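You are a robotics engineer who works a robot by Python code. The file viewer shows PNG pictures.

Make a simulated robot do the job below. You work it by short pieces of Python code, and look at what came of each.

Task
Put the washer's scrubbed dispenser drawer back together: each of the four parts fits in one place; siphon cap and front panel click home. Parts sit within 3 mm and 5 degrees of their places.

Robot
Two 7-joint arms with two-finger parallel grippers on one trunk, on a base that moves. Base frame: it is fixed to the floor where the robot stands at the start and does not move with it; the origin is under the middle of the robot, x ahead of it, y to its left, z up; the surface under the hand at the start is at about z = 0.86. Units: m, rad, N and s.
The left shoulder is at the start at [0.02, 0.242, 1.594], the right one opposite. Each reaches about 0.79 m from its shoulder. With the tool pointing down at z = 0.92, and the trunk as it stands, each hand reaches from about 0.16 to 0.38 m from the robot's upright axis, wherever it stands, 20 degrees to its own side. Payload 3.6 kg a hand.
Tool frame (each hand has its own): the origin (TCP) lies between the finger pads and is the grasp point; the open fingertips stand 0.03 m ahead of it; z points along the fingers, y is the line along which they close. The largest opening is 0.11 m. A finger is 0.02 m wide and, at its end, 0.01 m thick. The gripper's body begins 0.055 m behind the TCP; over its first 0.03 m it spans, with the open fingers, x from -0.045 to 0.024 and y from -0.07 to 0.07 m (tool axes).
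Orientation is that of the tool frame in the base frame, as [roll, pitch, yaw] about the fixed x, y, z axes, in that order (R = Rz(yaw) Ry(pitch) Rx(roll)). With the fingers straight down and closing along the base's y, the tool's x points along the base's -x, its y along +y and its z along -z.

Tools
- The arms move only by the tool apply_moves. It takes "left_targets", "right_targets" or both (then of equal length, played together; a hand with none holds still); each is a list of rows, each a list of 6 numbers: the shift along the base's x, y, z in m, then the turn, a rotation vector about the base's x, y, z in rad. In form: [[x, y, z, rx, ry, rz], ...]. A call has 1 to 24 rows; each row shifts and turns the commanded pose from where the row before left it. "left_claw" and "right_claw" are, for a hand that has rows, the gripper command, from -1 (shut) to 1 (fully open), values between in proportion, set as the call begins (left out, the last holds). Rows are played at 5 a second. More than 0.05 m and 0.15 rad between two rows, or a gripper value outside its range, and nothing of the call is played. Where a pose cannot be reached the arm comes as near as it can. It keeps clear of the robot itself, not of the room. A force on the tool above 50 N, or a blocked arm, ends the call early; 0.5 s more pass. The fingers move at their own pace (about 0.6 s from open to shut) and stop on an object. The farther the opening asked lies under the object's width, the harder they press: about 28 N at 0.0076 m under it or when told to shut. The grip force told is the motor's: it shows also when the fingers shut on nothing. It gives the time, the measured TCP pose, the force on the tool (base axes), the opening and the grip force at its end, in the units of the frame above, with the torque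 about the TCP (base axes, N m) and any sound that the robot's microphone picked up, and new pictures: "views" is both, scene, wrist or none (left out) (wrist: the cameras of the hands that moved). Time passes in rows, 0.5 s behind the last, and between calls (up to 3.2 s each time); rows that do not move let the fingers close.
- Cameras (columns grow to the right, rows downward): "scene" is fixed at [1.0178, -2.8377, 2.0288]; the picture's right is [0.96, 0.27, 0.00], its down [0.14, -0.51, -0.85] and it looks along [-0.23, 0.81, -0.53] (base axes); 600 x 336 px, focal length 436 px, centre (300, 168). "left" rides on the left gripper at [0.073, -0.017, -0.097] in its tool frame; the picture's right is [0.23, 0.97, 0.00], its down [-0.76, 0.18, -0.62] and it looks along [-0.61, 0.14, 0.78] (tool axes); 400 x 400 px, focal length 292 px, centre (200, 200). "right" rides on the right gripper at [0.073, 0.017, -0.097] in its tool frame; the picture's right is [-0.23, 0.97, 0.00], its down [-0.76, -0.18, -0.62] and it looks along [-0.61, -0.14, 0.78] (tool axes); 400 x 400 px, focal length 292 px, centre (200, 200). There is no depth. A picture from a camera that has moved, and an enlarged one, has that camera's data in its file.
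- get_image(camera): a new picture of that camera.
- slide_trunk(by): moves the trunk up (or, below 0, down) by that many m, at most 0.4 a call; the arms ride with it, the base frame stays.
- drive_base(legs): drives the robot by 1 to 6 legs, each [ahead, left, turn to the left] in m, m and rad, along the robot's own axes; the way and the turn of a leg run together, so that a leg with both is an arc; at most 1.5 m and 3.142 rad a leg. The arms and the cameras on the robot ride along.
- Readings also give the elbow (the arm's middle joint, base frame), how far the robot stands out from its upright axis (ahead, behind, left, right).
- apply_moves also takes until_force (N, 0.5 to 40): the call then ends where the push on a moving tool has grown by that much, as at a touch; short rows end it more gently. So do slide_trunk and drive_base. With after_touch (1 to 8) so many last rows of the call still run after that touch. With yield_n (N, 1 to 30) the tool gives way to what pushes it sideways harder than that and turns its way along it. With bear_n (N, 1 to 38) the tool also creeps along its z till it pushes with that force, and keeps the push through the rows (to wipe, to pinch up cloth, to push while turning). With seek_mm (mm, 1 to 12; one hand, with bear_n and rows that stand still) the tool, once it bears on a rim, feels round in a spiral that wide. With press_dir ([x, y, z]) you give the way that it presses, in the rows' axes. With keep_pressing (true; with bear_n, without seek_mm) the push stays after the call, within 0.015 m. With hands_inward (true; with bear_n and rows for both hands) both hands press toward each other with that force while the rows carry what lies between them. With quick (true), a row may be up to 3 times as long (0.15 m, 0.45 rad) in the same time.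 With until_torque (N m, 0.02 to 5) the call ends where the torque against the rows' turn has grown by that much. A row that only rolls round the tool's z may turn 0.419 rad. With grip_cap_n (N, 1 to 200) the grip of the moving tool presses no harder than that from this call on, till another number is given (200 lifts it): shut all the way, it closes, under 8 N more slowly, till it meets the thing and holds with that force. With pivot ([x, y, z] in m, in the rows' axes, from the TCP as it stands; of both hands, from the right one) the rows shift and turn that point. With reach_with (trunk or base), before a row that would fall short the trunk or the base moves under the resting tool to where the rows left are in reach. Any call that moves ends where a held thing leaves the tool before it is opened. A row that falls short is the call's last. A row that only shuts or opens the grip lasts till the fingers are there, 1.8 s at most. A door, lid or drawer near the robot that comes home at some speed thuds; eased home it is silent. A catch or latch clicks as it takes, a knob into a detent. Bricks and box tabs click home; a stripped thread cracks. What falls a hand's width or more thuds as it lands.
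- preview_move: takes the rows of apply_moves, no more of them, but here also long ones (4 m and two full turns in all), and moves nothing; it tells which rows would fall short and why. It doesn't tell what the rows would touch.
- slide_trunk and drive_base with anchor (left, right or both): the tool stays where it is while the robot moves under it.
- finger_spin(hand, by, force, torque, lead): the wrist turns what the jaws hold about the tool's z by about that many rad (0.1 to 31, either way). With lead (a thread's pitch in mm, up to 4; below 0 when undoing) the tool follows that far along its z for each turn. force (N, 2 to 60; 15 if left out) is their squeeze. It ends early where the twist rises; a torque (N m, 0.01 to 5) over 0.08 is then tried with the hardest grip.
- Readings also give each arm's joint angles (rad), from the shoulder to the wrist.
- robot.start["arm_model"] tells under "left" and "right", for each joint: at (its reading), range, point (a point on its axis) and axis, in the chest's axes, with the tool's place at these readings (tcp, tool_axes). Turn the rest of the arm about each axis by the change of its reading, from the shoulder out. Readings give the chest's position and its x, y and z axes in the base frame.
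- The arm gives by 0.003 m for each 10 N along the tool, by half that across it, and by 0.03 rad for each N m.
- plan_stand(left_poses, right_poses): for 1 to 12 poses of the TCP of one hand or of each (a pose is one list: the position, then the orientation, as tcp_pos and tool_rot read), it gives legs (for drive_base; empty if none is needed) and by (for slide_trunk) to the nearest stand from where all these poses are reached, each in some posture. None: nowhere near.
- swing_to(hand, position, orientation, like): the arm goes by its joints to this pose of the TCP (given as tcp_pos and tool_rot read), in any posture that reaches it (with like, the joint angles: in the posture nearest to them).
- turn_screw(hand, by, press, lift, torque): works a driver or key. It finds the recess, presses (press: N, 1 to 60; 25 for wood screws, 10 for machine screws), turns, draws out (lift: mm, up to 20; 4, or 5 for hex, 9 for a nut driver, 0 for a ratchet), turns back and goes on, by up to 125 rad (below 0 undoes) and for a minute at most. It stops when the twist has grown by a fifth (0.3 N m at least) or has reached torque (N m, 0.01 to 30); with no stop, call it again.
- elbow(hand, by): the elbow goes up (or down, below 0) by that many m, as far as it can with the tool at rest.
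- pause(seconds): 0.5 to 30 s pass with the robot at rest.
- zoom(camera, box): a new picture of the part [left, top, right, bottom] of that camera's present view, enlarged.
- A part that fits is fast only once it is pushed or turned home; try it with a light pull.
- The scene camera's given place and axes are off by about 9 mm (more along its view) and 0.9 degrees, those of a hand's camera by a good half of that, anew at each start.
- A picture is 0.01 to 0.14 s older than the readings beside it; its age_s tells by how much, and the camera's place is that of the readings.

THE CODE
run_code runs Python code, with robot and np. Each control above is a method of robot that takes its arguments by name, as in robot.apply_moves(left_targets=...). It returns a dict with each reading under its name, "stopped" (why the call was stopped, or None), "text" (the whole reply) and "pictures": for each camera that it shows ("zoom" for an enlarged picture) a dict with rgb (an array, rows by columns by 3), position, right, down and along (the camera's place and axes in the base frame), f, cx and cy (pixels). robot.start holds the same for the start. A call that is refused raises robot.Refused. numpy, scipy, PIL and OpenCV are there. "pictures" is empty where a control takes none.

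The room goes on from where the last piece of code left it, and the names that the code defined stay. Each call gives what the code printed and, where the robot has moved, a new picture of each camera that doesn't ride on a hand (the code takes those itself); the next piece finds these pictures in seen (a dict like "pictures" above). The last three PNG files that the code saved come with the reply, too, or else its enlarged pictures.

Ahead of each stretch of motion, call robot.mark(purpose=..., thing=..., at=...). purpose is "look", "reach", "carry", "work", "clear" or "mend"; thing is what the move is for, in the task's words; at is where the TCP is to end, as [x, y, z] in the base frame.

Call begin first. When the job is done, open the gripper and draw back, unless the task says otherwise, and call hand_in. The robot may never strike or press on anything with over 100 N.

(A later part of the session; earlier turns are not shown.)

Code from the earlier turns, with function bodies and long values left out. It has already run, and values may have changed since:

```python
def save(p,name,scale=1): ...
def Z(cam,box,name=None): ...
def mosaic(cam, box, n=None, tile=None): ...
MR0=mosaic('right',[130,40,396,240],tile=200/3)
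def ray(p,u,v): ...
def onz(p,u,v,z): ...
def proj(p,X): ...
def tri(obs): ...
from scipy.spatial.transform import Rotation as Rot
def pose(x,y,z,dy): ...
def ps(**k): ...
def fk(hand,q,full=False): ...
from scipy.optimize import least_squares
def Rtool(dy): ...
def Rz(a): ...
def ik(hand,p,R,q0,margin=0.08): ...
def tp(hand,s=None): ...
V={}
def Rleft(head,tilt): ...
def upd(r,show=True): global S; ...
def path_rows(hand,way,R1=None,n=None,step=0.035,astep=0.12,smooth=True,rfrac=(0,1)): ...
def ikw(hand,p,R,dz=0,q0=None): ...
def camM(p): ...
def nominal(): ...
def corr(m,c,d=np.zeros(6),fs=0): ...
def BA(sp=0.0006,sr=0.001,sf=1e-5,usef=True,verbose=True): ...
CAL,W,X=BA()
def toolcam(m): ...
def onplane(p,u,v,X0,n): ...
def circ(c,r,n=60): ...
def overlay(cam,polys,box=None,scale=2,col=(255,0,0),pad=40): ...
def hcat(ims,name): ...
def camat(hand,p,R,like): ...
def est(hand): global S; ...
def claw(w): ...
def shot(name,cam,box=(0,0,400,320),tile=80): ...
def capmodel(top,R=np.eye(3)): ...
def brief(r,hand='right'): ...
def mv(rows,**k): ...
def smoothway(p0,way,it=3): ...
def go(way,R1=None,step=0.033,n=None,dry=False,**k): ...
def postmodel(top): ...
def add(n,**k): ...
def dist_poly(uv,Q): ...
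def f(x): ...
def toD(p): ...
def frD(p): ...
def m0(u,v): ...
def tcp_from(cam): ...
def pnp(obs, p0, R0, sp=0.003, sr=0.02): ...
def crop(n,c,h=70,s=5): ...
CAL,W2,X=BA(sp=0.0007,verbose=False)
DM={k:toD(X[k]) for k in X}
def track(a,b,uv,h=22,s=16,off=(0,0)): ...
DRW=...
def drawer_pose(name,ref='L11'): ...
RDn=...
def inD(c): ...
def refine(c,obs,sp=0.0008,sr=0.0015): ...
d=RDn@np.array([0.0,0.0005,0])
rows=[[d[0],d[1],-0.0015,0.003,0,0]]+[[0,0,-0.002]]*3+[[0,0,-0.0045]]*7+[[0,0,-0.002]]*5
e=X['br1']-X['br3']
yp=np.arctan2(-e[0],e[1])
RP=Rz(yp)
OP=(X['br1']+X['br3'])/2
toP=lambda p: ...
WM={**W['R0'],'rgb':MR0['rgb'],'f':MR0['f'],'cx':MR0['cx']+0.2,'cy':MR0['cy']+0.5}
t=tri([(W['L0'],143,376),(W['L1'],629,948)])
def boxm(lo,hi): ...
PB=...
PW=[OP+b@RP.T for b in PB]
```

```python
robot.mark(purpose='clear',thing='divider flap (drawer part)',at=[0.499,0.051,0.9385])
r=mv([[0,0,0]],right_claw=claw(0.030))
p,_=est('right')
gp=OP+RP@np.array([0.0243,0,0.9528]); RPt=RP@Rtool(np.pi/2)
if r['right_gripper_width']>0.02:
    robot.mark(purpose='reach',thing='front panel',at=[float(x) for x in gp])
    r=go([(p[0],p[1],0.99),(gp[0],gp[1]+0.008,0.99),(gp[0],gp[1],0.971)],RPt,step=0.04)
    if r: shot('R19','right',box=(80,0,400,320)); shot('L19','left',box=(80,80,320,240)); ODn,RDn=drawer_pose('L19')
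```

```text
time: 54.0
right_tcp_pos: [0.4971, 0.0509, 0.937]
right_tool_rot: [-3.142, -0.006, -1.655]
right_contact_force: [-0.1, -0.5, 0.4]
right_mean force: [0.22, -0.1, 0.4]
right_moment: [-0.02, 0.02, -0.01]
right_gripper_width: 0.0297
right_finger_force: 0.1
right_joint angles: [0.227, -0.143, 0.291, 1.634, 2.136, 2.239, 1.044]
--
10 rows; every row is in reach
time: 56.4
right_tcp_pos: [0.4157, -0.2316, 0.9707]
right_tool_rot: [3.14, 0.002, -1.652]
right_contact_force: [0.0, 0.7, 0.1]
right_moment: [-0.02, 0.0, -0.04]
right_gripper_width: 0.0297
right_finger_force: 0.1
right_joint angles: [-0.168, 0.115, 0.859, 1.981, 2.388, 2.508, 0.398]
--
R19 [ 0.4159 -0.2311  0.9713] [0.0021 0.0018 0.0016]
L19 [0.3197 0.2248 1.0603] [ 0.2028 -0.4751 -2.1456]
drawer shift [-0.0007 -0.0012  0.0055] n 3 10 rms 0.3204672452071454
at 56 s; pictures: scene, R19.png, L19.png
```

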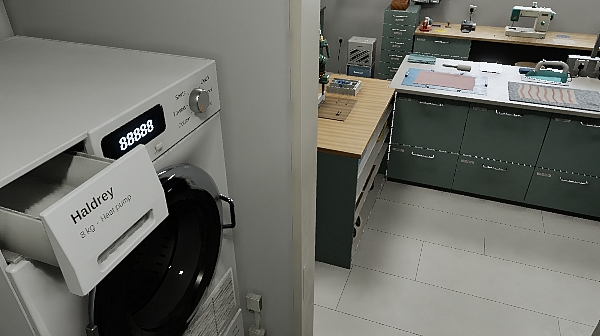

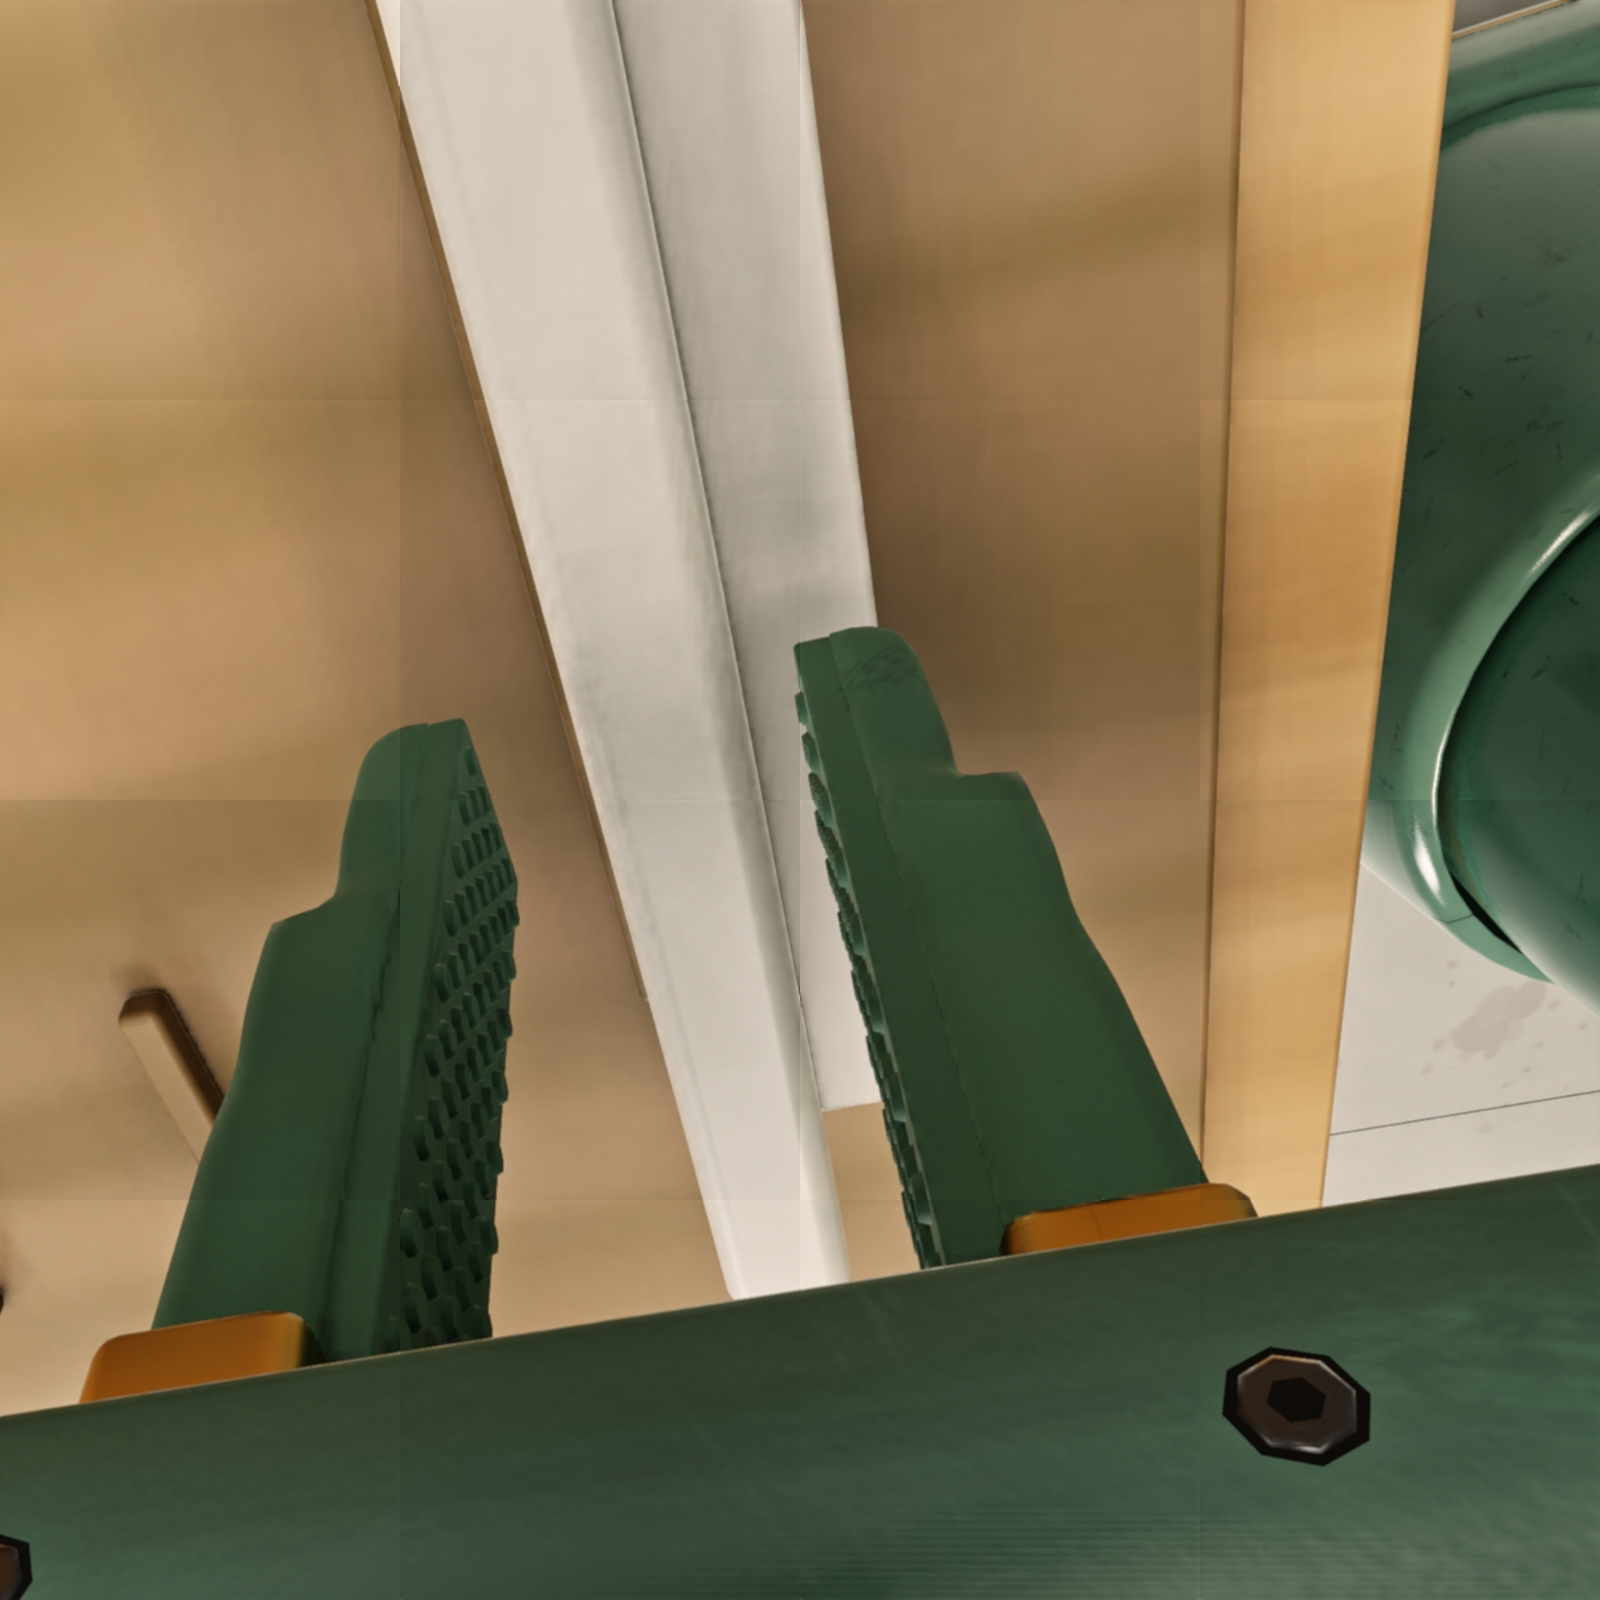

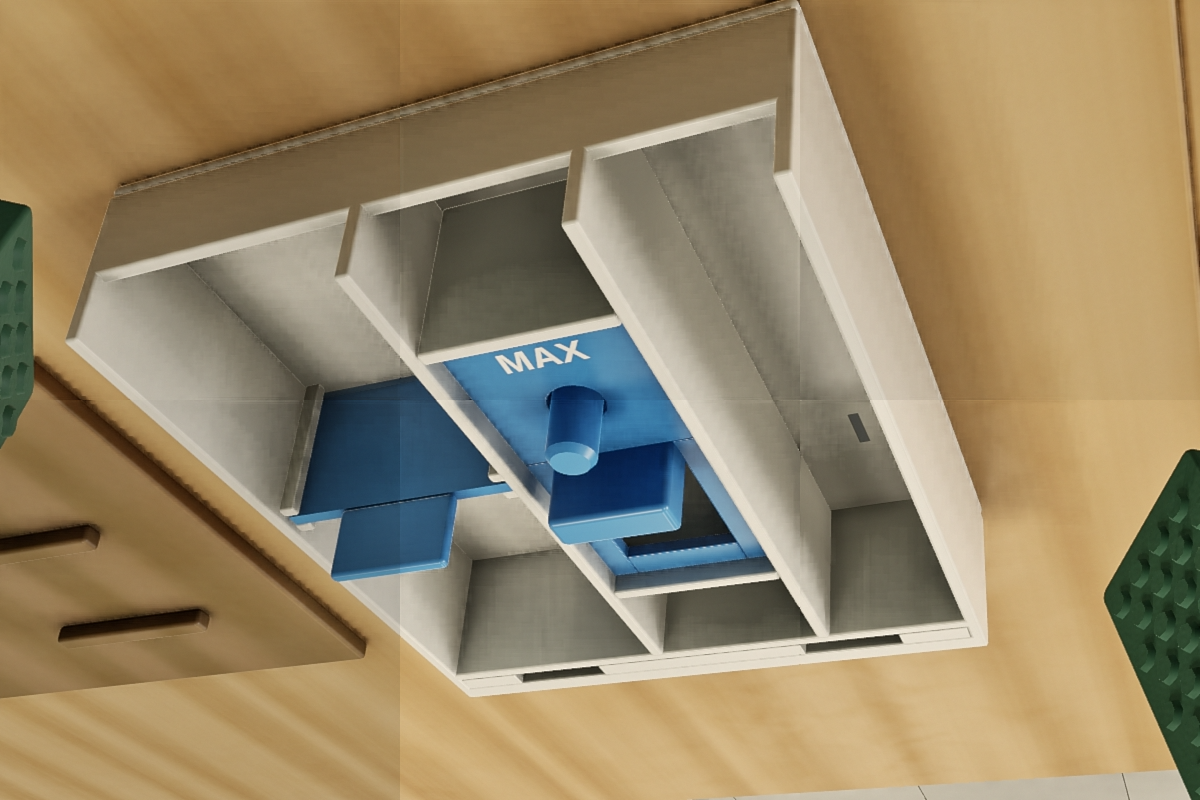

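```python
c=W['R19']
A=np.array([toP(onz(c,*uv,0.929)) for uv in [(377,0),(565,700),(728,1285)]]); B=np.array([toP(onz(c,*uv,0.921)) for uv in [(611,0),(822,1110)]]); C=np.array([toP(onz(c,*uv,0.9205)) for uv in [(803,0),(877,622),(880,1102)]])
print(A,B,C)
xc=(A[:,0].mean()+B[:,0].mean())/2; print(xc)
p,R=tp('right'); d=OP+RP@np.array([xc,0,0.9528])-p; print(d)
if np.linalg.norm(d[:2])<0.004:
    r=mv([[d[0],d[1],-0.008],[0,0,-0.007],[0,0,d[2]+0.015]])
    if not r['stopped'] and np.linalg.norm(r['right_contact_force'])<4:
        r=mv([[0,0,0]],right_claw=-1)
        shot('R20','right',box=(80,0,400,320))
```

```text
[[ 0.0331 -0.0645  0.929 ]
 [ 0.0335 -0.0029  0.929 ]
 [ 0.0332  0.0917  0.929 ]] [[ 0.0154 -0.0597  0.921 ]
 [ 0.0155  0.0686  0.921 ]] [[-0.0001 -0.056   0.9205]
 [ 0.0001  0.0001  0.9205]
 [ 0.0076  0.0695  0.9205]]
0.024344891795063793
[-0.0016  0.0001 -0.0185]
time: 57.3
right_tcp_pos: [0.4147, -0.2289, 0.9532]
right_tool_rot: [3.14, 0.002, -1.654]
right_contact_force: [0.5, -0.1, -0.1]
right_moment: [-0.02, -0.02, 0.01]
right_gripper_width: 0.0297
right_finger_force: 0.1
right_joint angles: [-0.129, 0.061, 0.892, 1.932, 2.396, 2.403, 0.405]
--
time: 57.9
right_tcp_pos: [0.4142, -0.2292, 0.9535]
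right_tool_rot: [3.14, 0.002, -1.654]
right_contact_force: [-1.1, 0.3, 0.5]
right_mean force: [-0.24, 0.07, 0.23]
right_moment: [0.0, 0.02, 0.0]
right_gripper_width: 0.0175
right_finger_force: 28.1
right_joint angles: [-0.131, 0.063, 0.892, 1.934, 2.396, 2.407, 0.405]
--
R20 [ 0.4143 -0.23    0.9538] [ 0.0026  0.0016 -0.    ]
at 58 s; pictures: scene, R20.png
```

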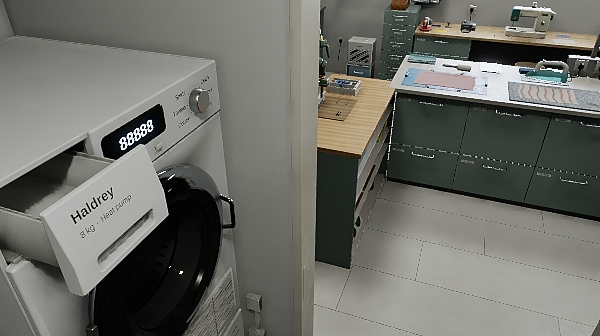

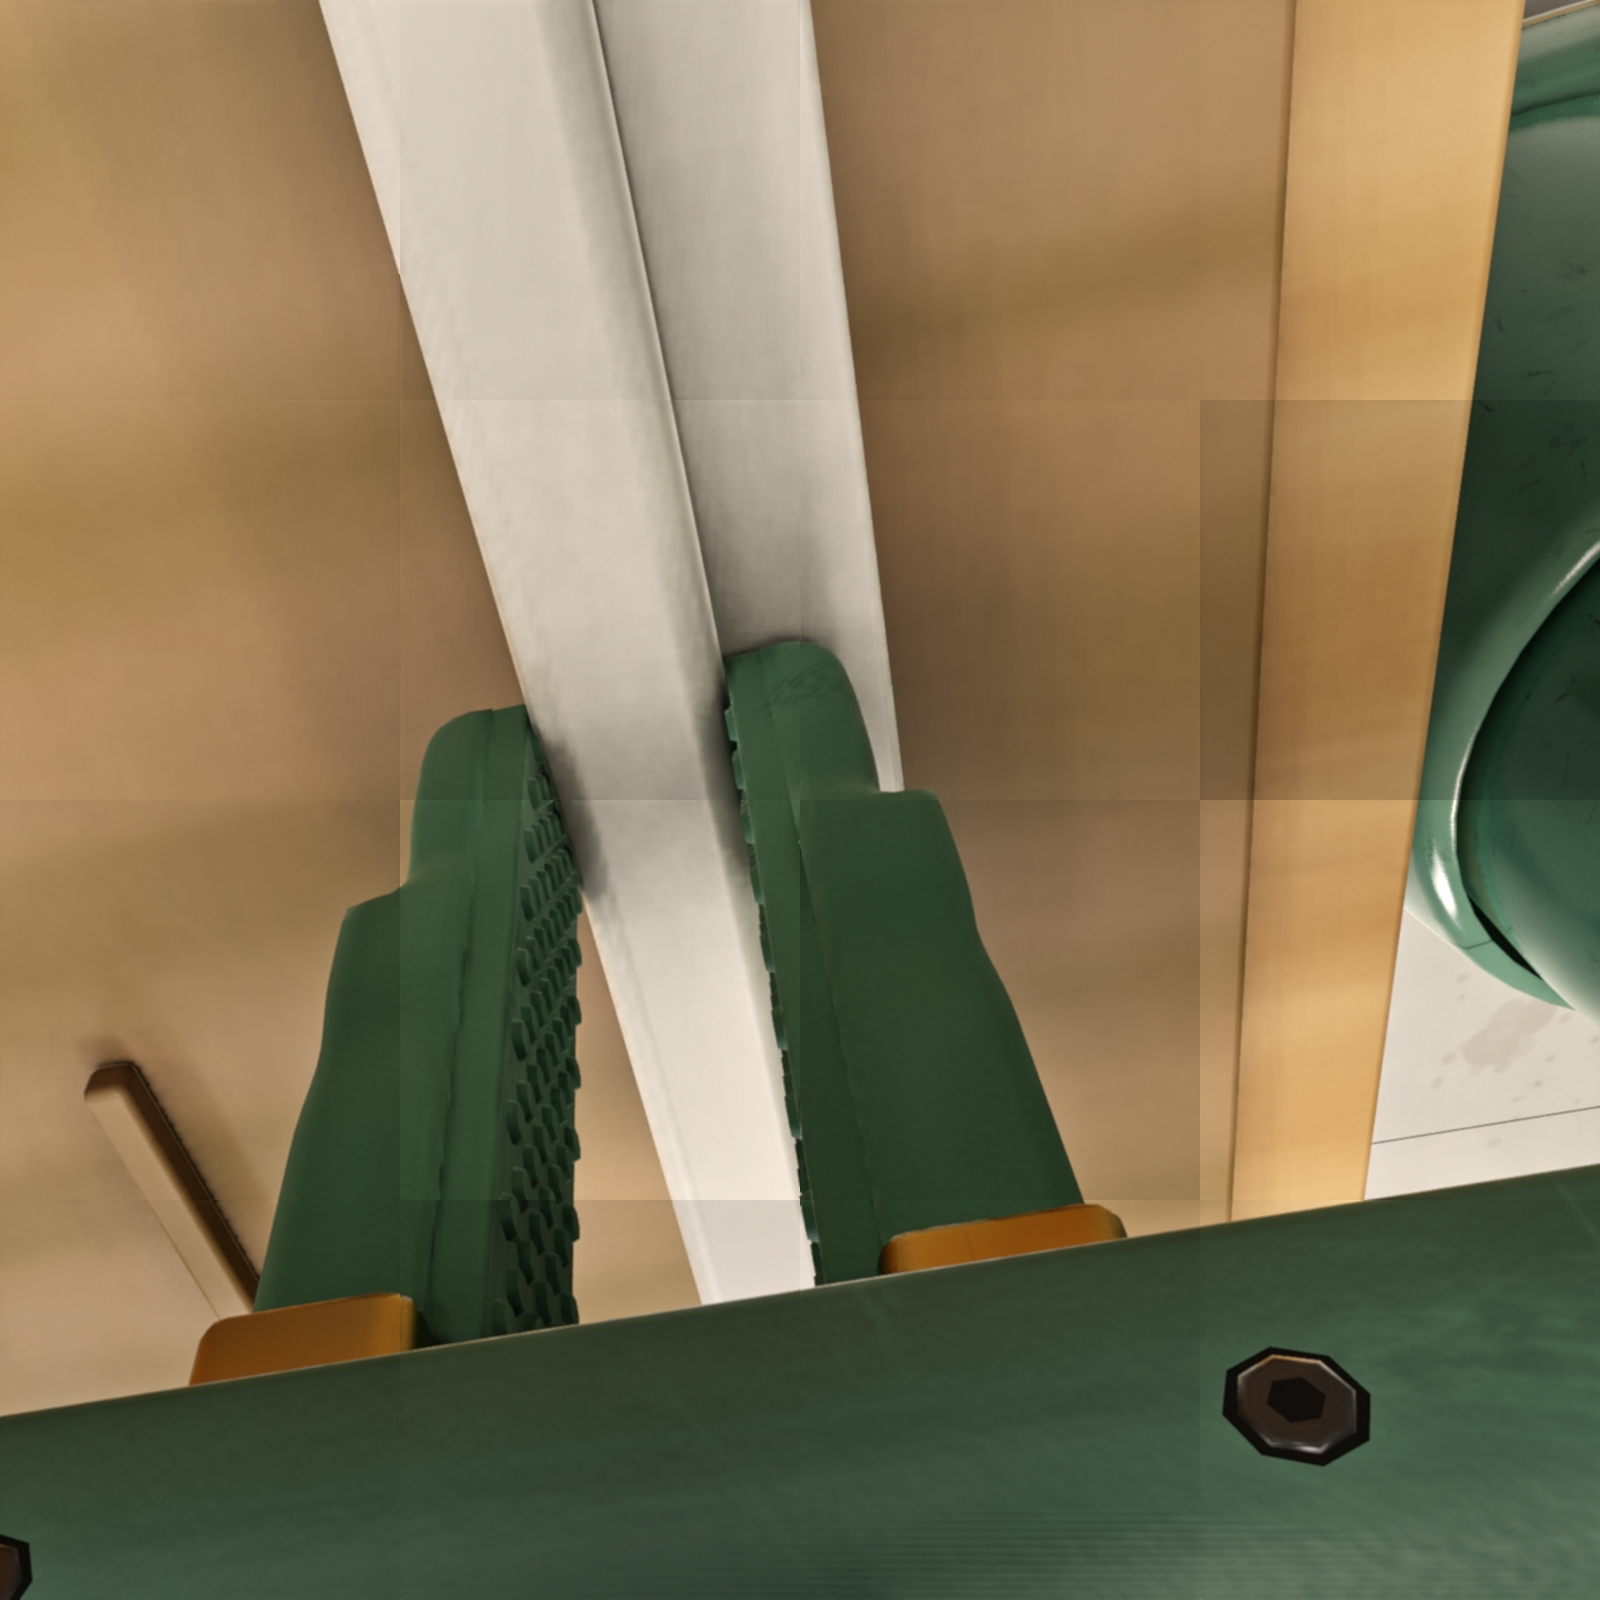

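```python
p,R=tp('right'); off=toP(p); print(off)
fD=lambda q:ODn+RDn@np.array(q)
Rt=RDn@RP.T@R
robot.mark(purpose='carry',thing='front panel',at=[float(x) for x in fD([0.1552,-0.0153+off[1],0.9455])])
r=go([(p[0],p[1],0.989),fD([0.175,-0.23,0.989]),fD([0.1595,-0.0153+off[1],0.983])],Rt,step=0.028)
if r: shot('R21','right',box=(80,0,400,320)); shot('L21','left',box=(80,80,320,320))
```

```text
[0.0242 0.001  0.9538]
19 rows; every row is in reach
time: 62.2
right_tcp_pos: [0.6349, 0.0892, 0.9822]
right_tool_rot: [3.138, -0.001, -1.647]
right_contact_force: [0.3, 0.5, -0.8]
right_moment: [-0.01, 0.0, 0.01]
right_gripper_width: 0.0175
right_finger_force: 27.9
right_joint angles: [0.757, -0.066, 0.452, 0.99, 2.124, 2.026, 1.131]
--
R21 [0.6358 0.0895 0.9821] [0.0006 0.0037 0.0083]
L21 [0.3199 0.2247 1.0602] [ 0.2027 -0.4752 -2.1456]
at 62 s; pictures: scene, R21.png, L21.png
```

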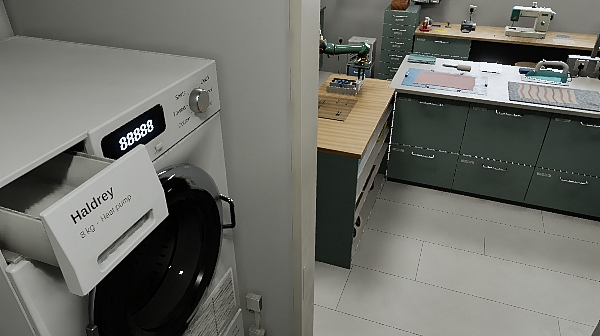

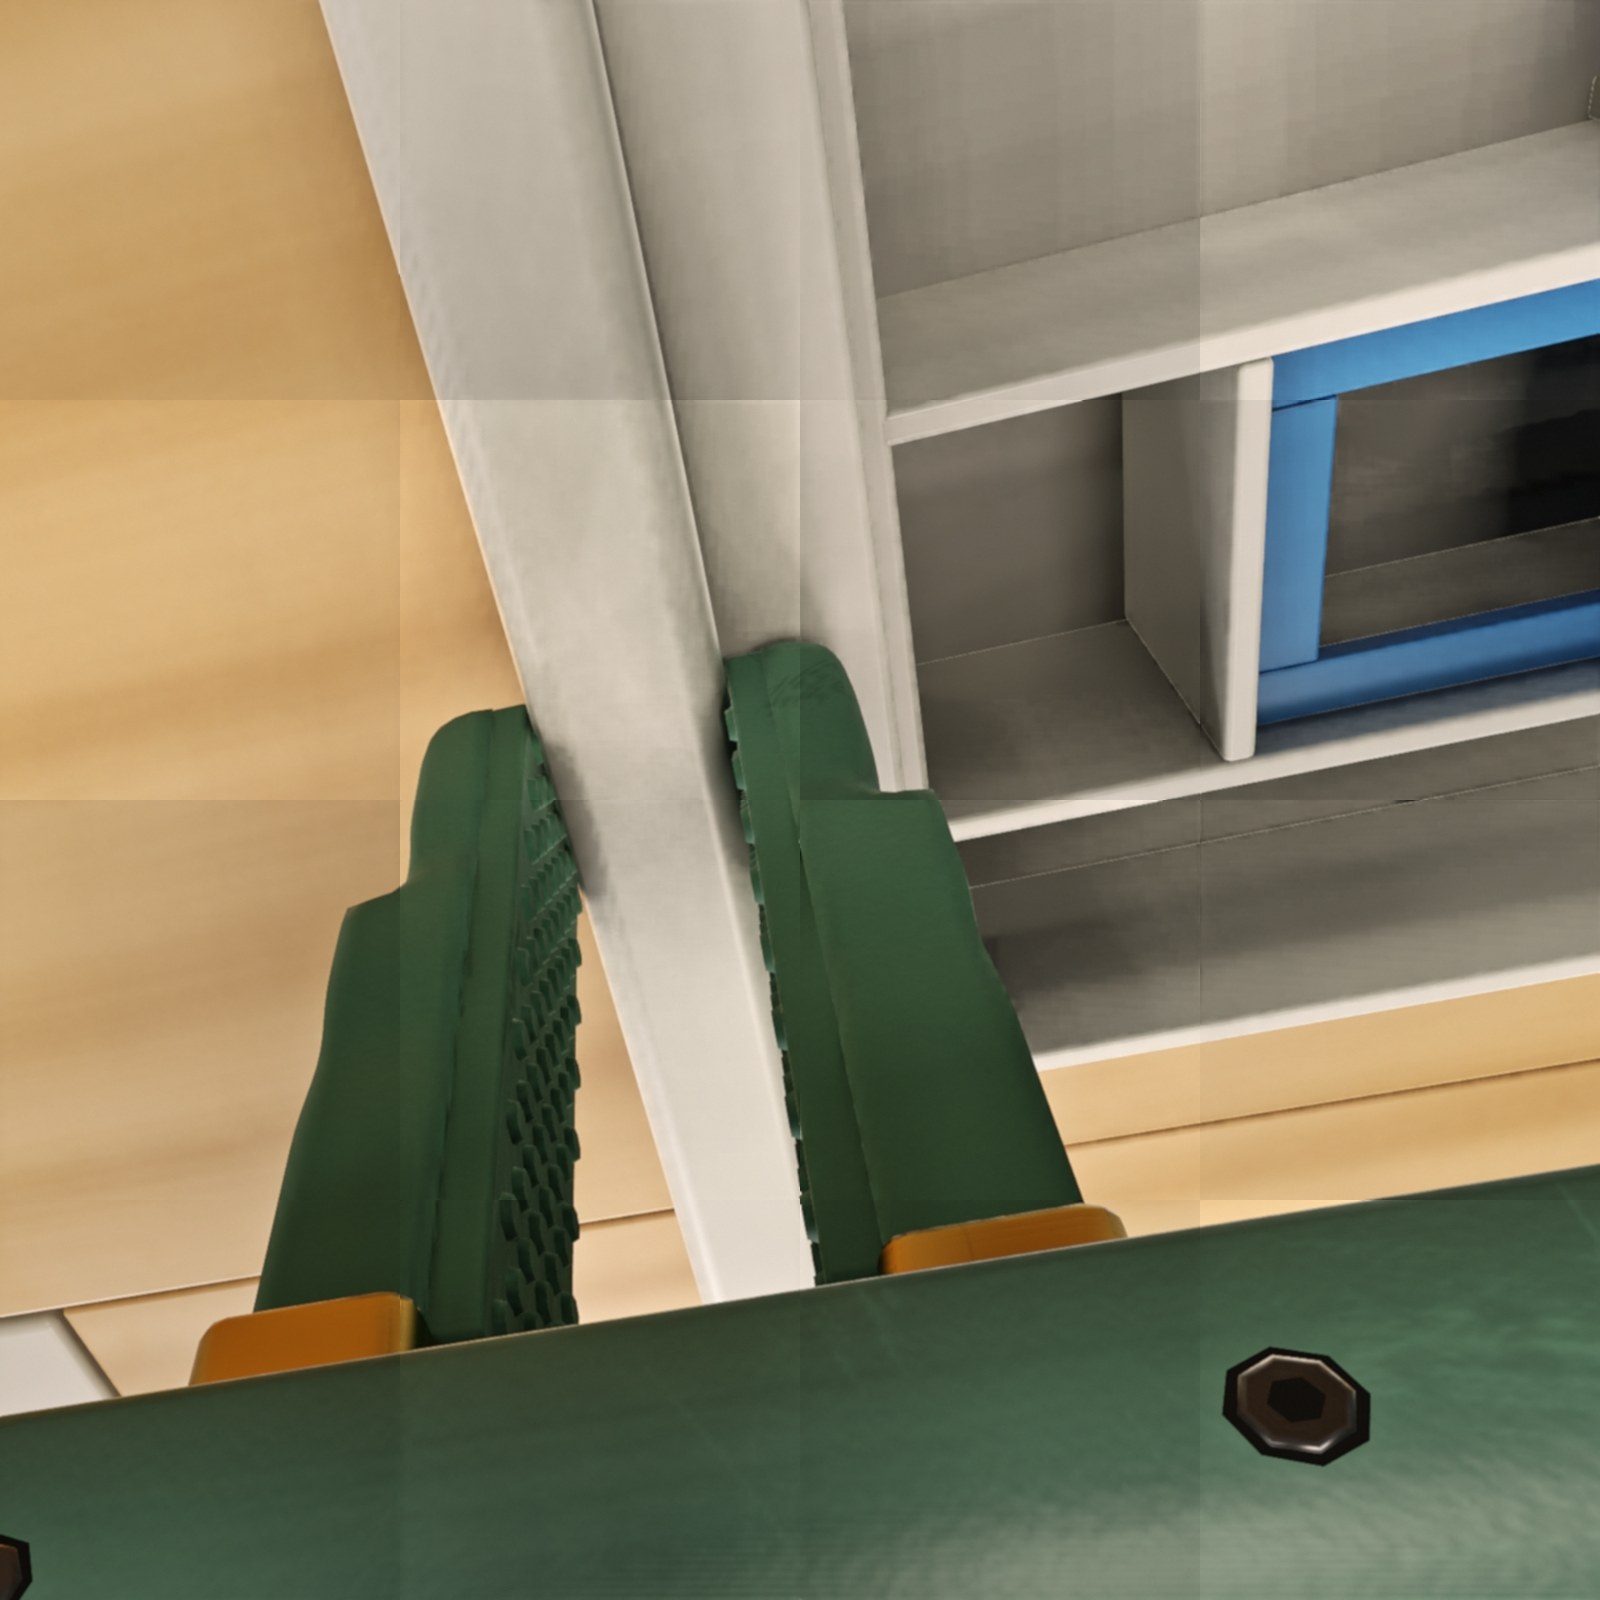

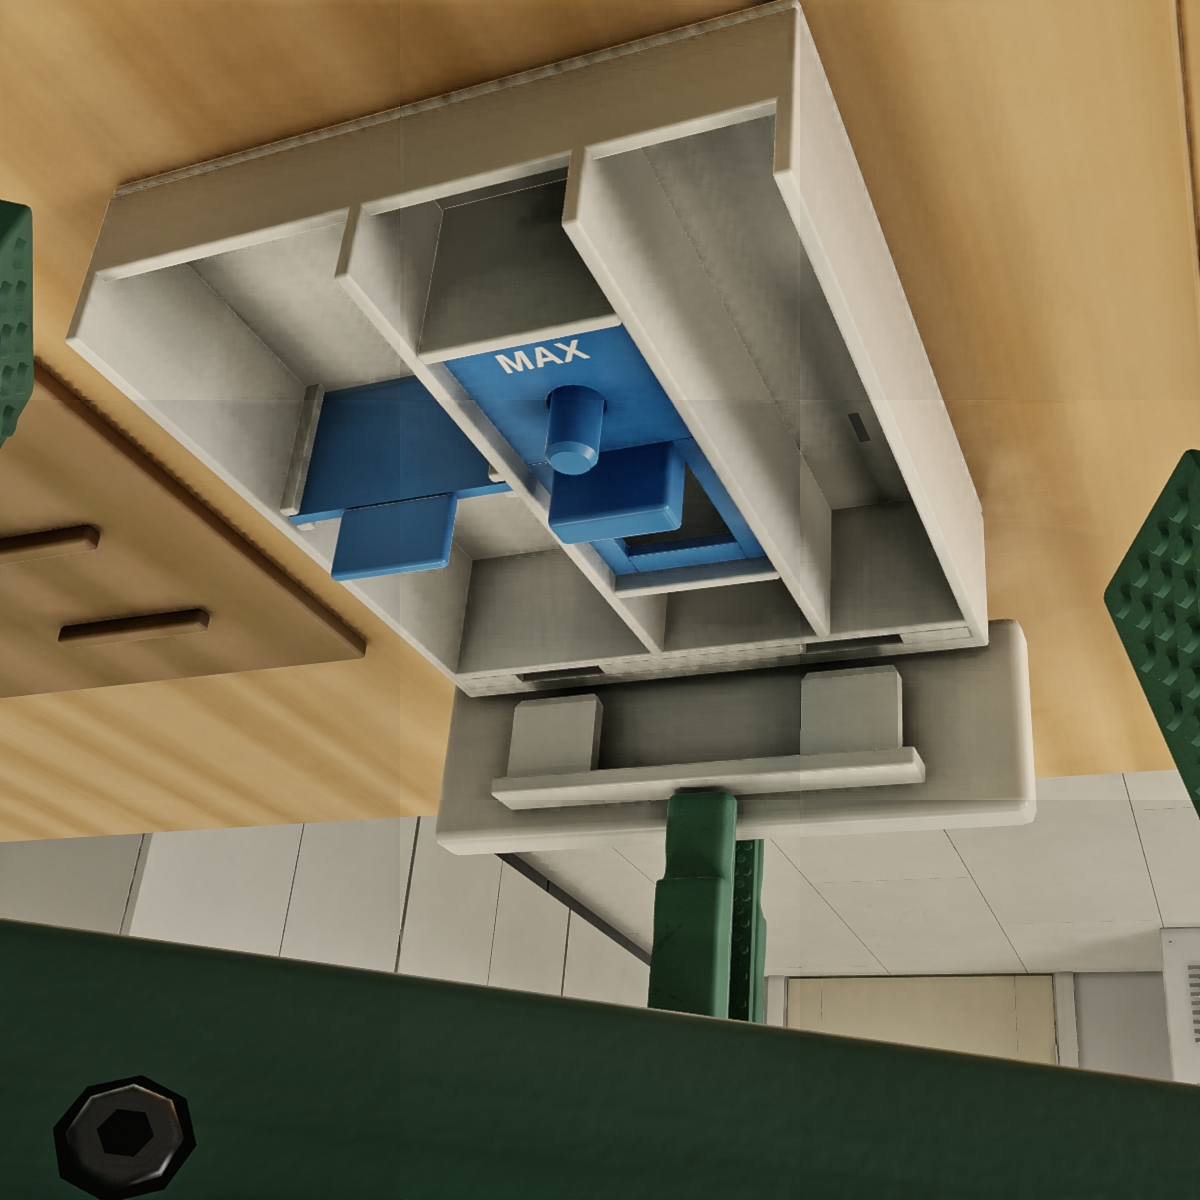

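```python
hcat([crop('L21',(555,735),85,6),crop('L21',(860,705),85,6)],'a.png')
DRW=[x for x in DRW if x[0][1]<600 and x[0]!=(300,515)]
ODn,RDn=drawer_pose('L21')
```

```text
drawer shift [-0.0009 -0.001   0.0061] n 3 7 rms 0.21512336064054996
at 62 s; pictures: none, as the robot has not moved
```

View /workdir/runs/start0/a.png

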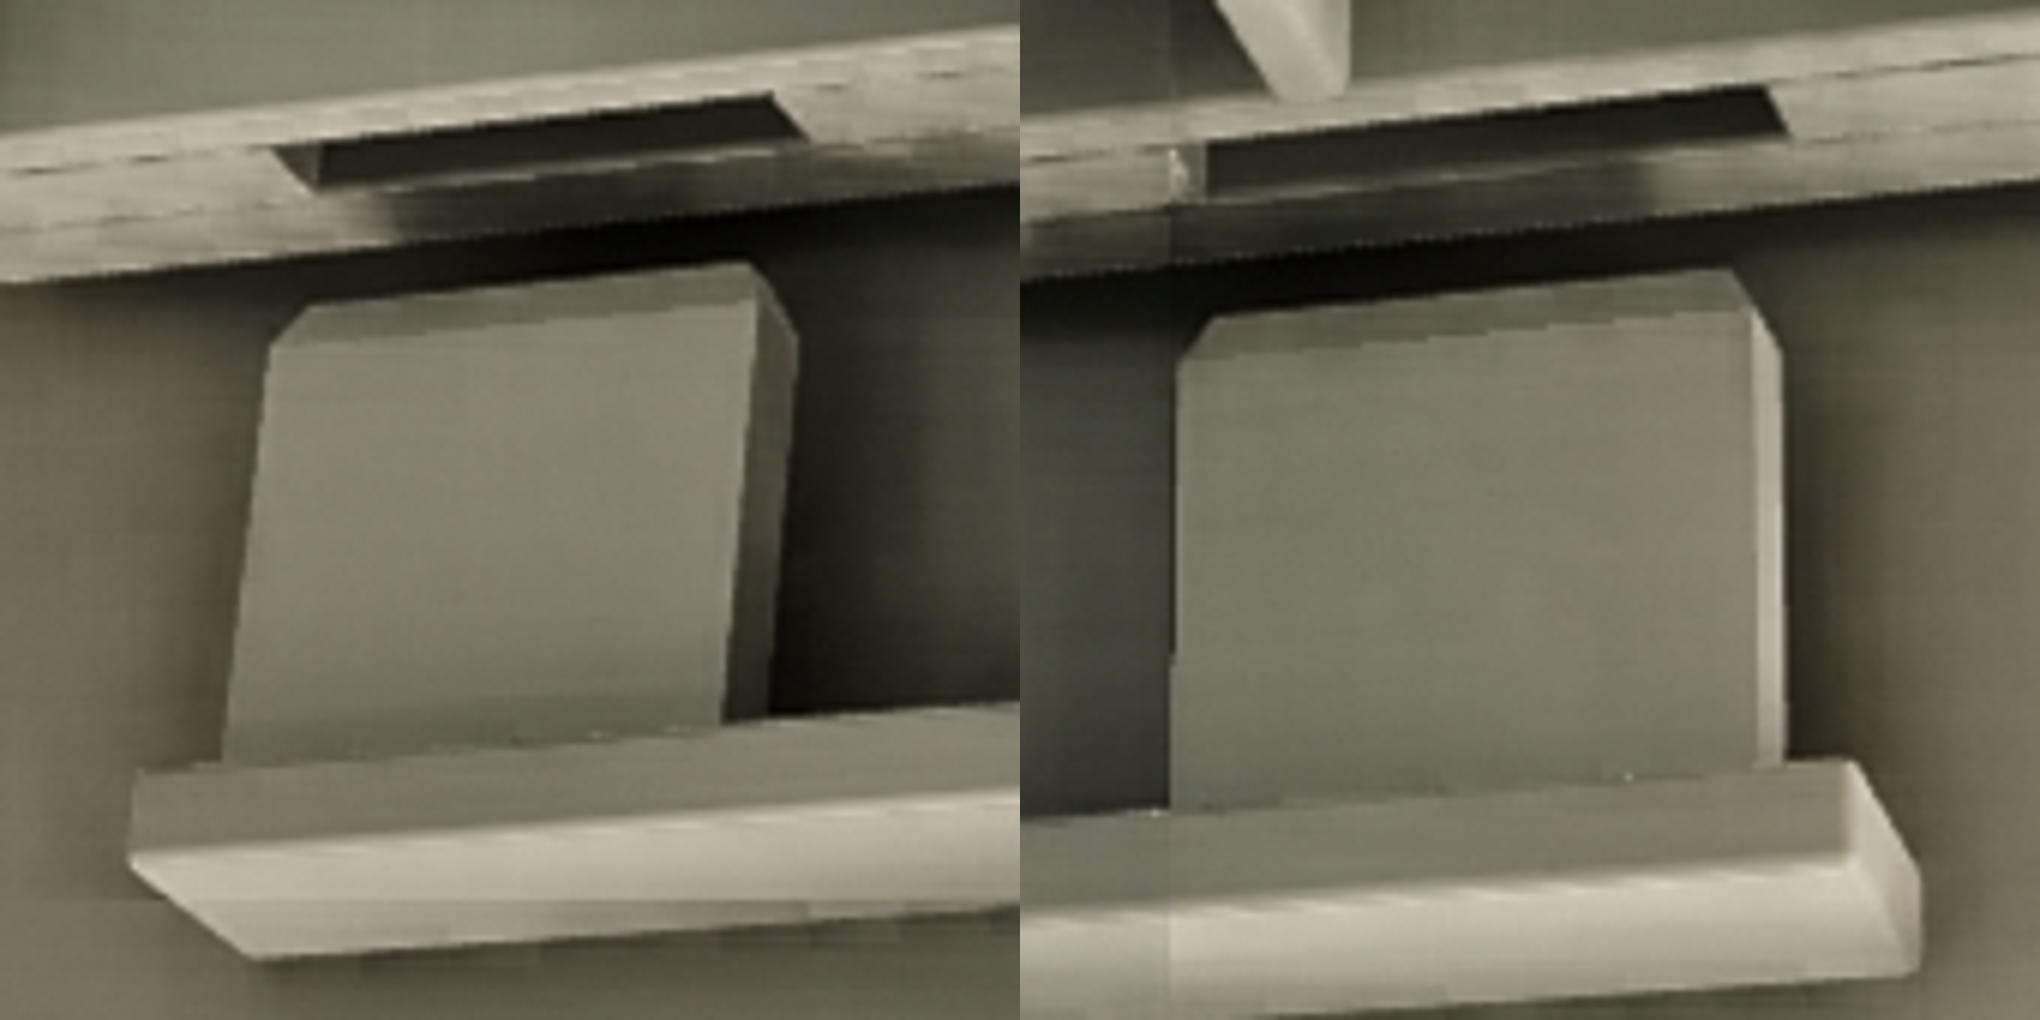

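```python
c1=lambda u,v:(470+u/6,650+v/6); c2=lambda u,v:(775+(u-1020)/6,620+v/6)
cl=refine(inD(W['L21']),{'s1a':c1(272,148),'s1b':c1(316,192),'s1c':c1(810,140),'s1d':c1(772,91),'s2a':c2(1175,146),'s2b':c2(1203,200),'s2c':c2(1790,138),'s2d':c2(1764,84)},sp=0.0003,sr=0.0007)
print({k:DM[k] for k in DM if k[0]=='s'})
def line_res(c,uv,P0,dirv):
    a=proj(c,np.array(P0,float)); b=proj(c,np.array(P0)+0.02*np.array(dirv)); t=(b-a)/np.linalg.norm(b-a); return (np.array(uv)-a)@[-t[1],t[0]]
ex,ey=(1,0,0),(0,1,0)
LINES=[((0.1273,0,0.9088),ey,[(841,0),(886,417),(928,790)]),((0.1,-0.0255,0.909),ex,[(890,445),(1600,278)]),((0.1,-0.0295,0.8647),ex,[(878,299),(1590,120)]),((0.1,0.0255,0.8647),ex,[(917,665),(1126,621)]),((0.1,0.0295,0.909),ex,[(955,842),(1600,714)]),((0.1,0.0706,0.8647),ex,[(970,888),(1600,765)]),((0.0858,0,0.908),ey,[(1273,365),(1255,750)])]
c0=inD(W['R21'])
def f(x):
    c=corr(c0,np.zeros(6),x); return np.r_[[line_res(c,uv,P0,dv)/2 for P0,dv,uvs in LINES for uv in uvs],x[:3]/0.0008,x[3:]/0.0015]
s=least_squares(f,np.zeros(6),x_scale=1e-3); print(s.x,(s.fun[:-6]*2).round(1)); cr=corr(c0,np.zeros(6),s.x)
pt,Rtt=tcp_from(cr); print('tcp',pt,Rot.from_matrix(Rtt@Rtool(np.pi/2).T).as_rotvec())
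# panel model about the tongues' middle
T0=np.array([0.0036,-0.0002,0.8918])
PM=[((0.0007,-0.0652,0.8918),c1(270,350)),((0.0007,-0.0352,0.8918),c1(757,295)),((0.0066,-0.0352,0.8918),c1(799,338)),((0.0007,0.0348,0.8918),c2(1179,366)),((0.0007,0.0648,0.8918),c2(1752,308)),((0.0066,0.0648,0.8918),c2(1782,358)),((0,-0.0698,0.921),c1(128,860)),((0,0.0696,0.921),c2(1848,857))]
R20=V['R20']['R']; Rg=R20.T@RP; pg=R20.T@(OP+RP@T0-V['R20']['tcp']); p0=pt+Rtt@pg; R0=Rtt@Rg; print('by grip',p0,Rot.from_matrix(R0).as_rotvec())
def f(x):
    R=Rot.from_rotvec(x[3:]).as_matrix()@R0; p=p0+x[:3]
    a=np.concatenate([proj(cl,p+R@(np.array(m)-T0))-uv for m,uv in PM])
    b=[line_res(cr,uv,p+R@(np.array(m)-T0),R[:,1])/2 for m,uvs in [((0,0,0.9205),[(809,0),(903,790)]),((0.0155,0,0.921),[(595,0),(723,660)])] for uv in uvs]
    return np.r_[a,b,x[:3]/0.0015,x[3:]/0.004]
s=least_squares(f,np.zeros(6),x_scale=1e-3); print(s.fun.round(1)); pp=p0+s.x[:3]; Rp=Rot.from_rotvec(s.x[3:]).as_matrix()@R0
sc=np.mean([DM[k] for k in DM if k[0]=='s'],0); print('tongues',pp,Rot.from_matrix(Rp).as_rotvec(),'slots',sc,'diff',sc-pp)
```

```text
cam [-0.0001  0.     -0.     -0.0001  0.0002 -0.    ] res [ 0.1 -0.1 -0.9  0.2 -0.3  0.6 -0.9  1.   0.6 -0.3  0.6 -1.   0.3 -0.4
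  0.2 -0.2]
{'s1a': array([ 0.1317, -0.0807,  0.9097]), 's1b': array([ 0.1372, -0.0809,  0.91  ]), 's1c': array([ 0.137 , -0.0499,  0.9102]), 's1d': array([ 0.1313, -0.05  ,  0.91  ]), 's2a': array([0.1316, 0.0193, 0.9096]), 's2b': array([0.1374, 0.0192, 0.9097]), 's2c': array([0.1374, 0.0501, 0.9097]), 's2d': array([0.1313, 0.0501, 0.9097])}
[-0.      0.0005 -0.0008  0.0009 -0.0003 -0.0012] [ 2.5  3.1  2.   0.5 -1.  -1.2 -1.1  0.7 -0.5  0.3 -0.2  2.4  2.9 -4.1
 -4.2]
tcp [ 0.1595 -0.0153  0.9814] [0.0012 0.0035 0.0028]
by grip [ 0.1388 -0.0166  0.9195] [-0.0013  0.0017  0.0001]
[-0.8  0.  -0.5  1.5 -0.5  1.5  0.1  0.4  0.5  1.  -0.1  0.7 -0.4 -3.2
  1.3 -2.6  1.2  1.4 -1.9 -0.8 -0.4  0.1  0.7  0.4  0.7 -0.4]
tongues [ 0.1383 -0.0165  0.9206] [ 0.0002  0.0045 -0.0017] slots [ 0.1344 -0.0153  0.9098] diff [-0.0039  0.0011 -0.0107]
at 62 s; pictures: none, as the robot has not moved
```

```python
d=RDn@np.array([-0.0042,0.0012,0])
rows=[[d[0]*0.8,d[1]*0.8,-0.0015,0,-0.002,0],[d[0]*0.2,d[1]*0.2,-0.0025]]+[[0,0,-0.002]]*4+[[0,0,-0.004]]*4+[[0,0,-0.002]]*4
r=mv(rows,until_force=5)
print(est('right')[0]); shot('L22','left',box=(80,80,320,320))
```

```text
time: 65.3
right_tcp_pos: [0.6324, 0.0904, 0.9479]
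right_tool_rot: [-3.141, 0.003, -1.647]
right_contact_force: [-2.0, 0.7, 1.7]
right_moment: [0.03, -0.19, -0.03]
right_gripper_width: 0.0175
right_finger_force: 27.8
right_joint angles: [0.747, -0.063, 0.476, 0.885, 2.201, 1.859, 1.23]
heard: snap
--
[0.6326 0.0909 0.9475]
L22 [0.3196 0.2246 1.0603] [ 0.2034 -0.4764 -2.1454]
at 65 s; pictures: scene, L22.png
```

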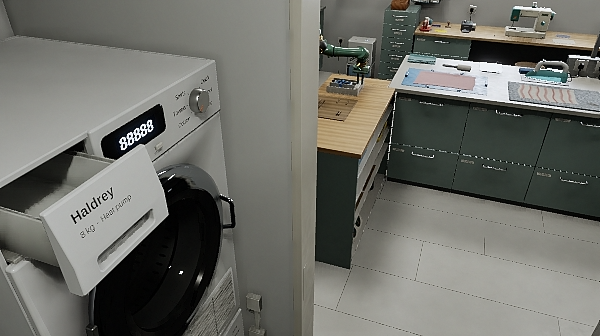

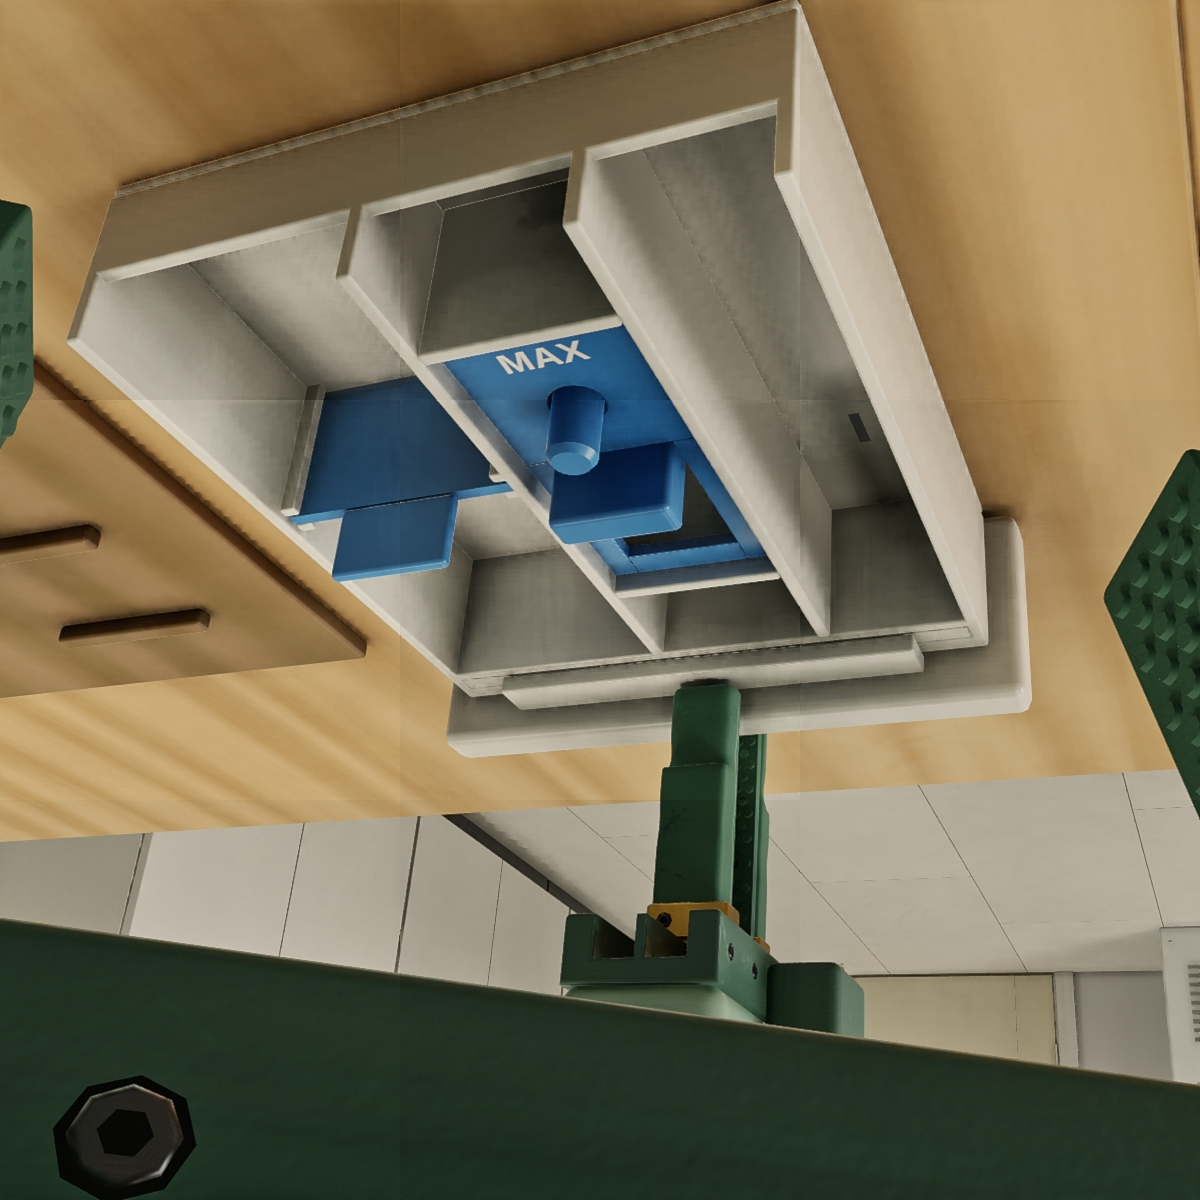

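```python
robot.mark(purpose='work',thing='front panel',at=[0.632,0.0905,0.947])
r=mv([[0,0,-0.0013]]*4,until_force=16)
print(est('right')[0]); shot('L23','left',box=(80,80,320,320))
hcat([crop('L22',(520,690),55,4),crop('L23',(520,690),55,4),crop('L22',(900,650),55,4),crop('L23',(900,650),55,4)],'a.png')
print([track('L22','L23',uv,h=14,s=8)[0]-uv for uv in [(460,750),(1025,705),(76,338),(792,176)]])
```

```text
time: 66.4
right_tcp_pos: [0.6325, 0.0904, 0.9479]
right_tool_rot: [-3.139, 0.003, -1.647]
right_contact_force: [-1.3, -0.6, 11.7]
right_moment: [-0.02, 0.02, -0.01]
right_gripper_width: 0.0175
right_finger_force: 27.6
right_joint angles: [0.752, -0.061, 0.48, 0.873, 2.203, 1.848, 1.237]
--
[0.6326 0.0909 0.9476]
L23 [0.3187 0.2255 1.061 ] [ 0.2058 -0.476  -2.1446]
[array([ 2.261 , -1.1304]), array([ 1.2631, -0.7922]), array([3.7738, 1.103 ]), array([1.886 , 1.4626])]
at 66 s; pictures: scene, L23.png, a.png
```

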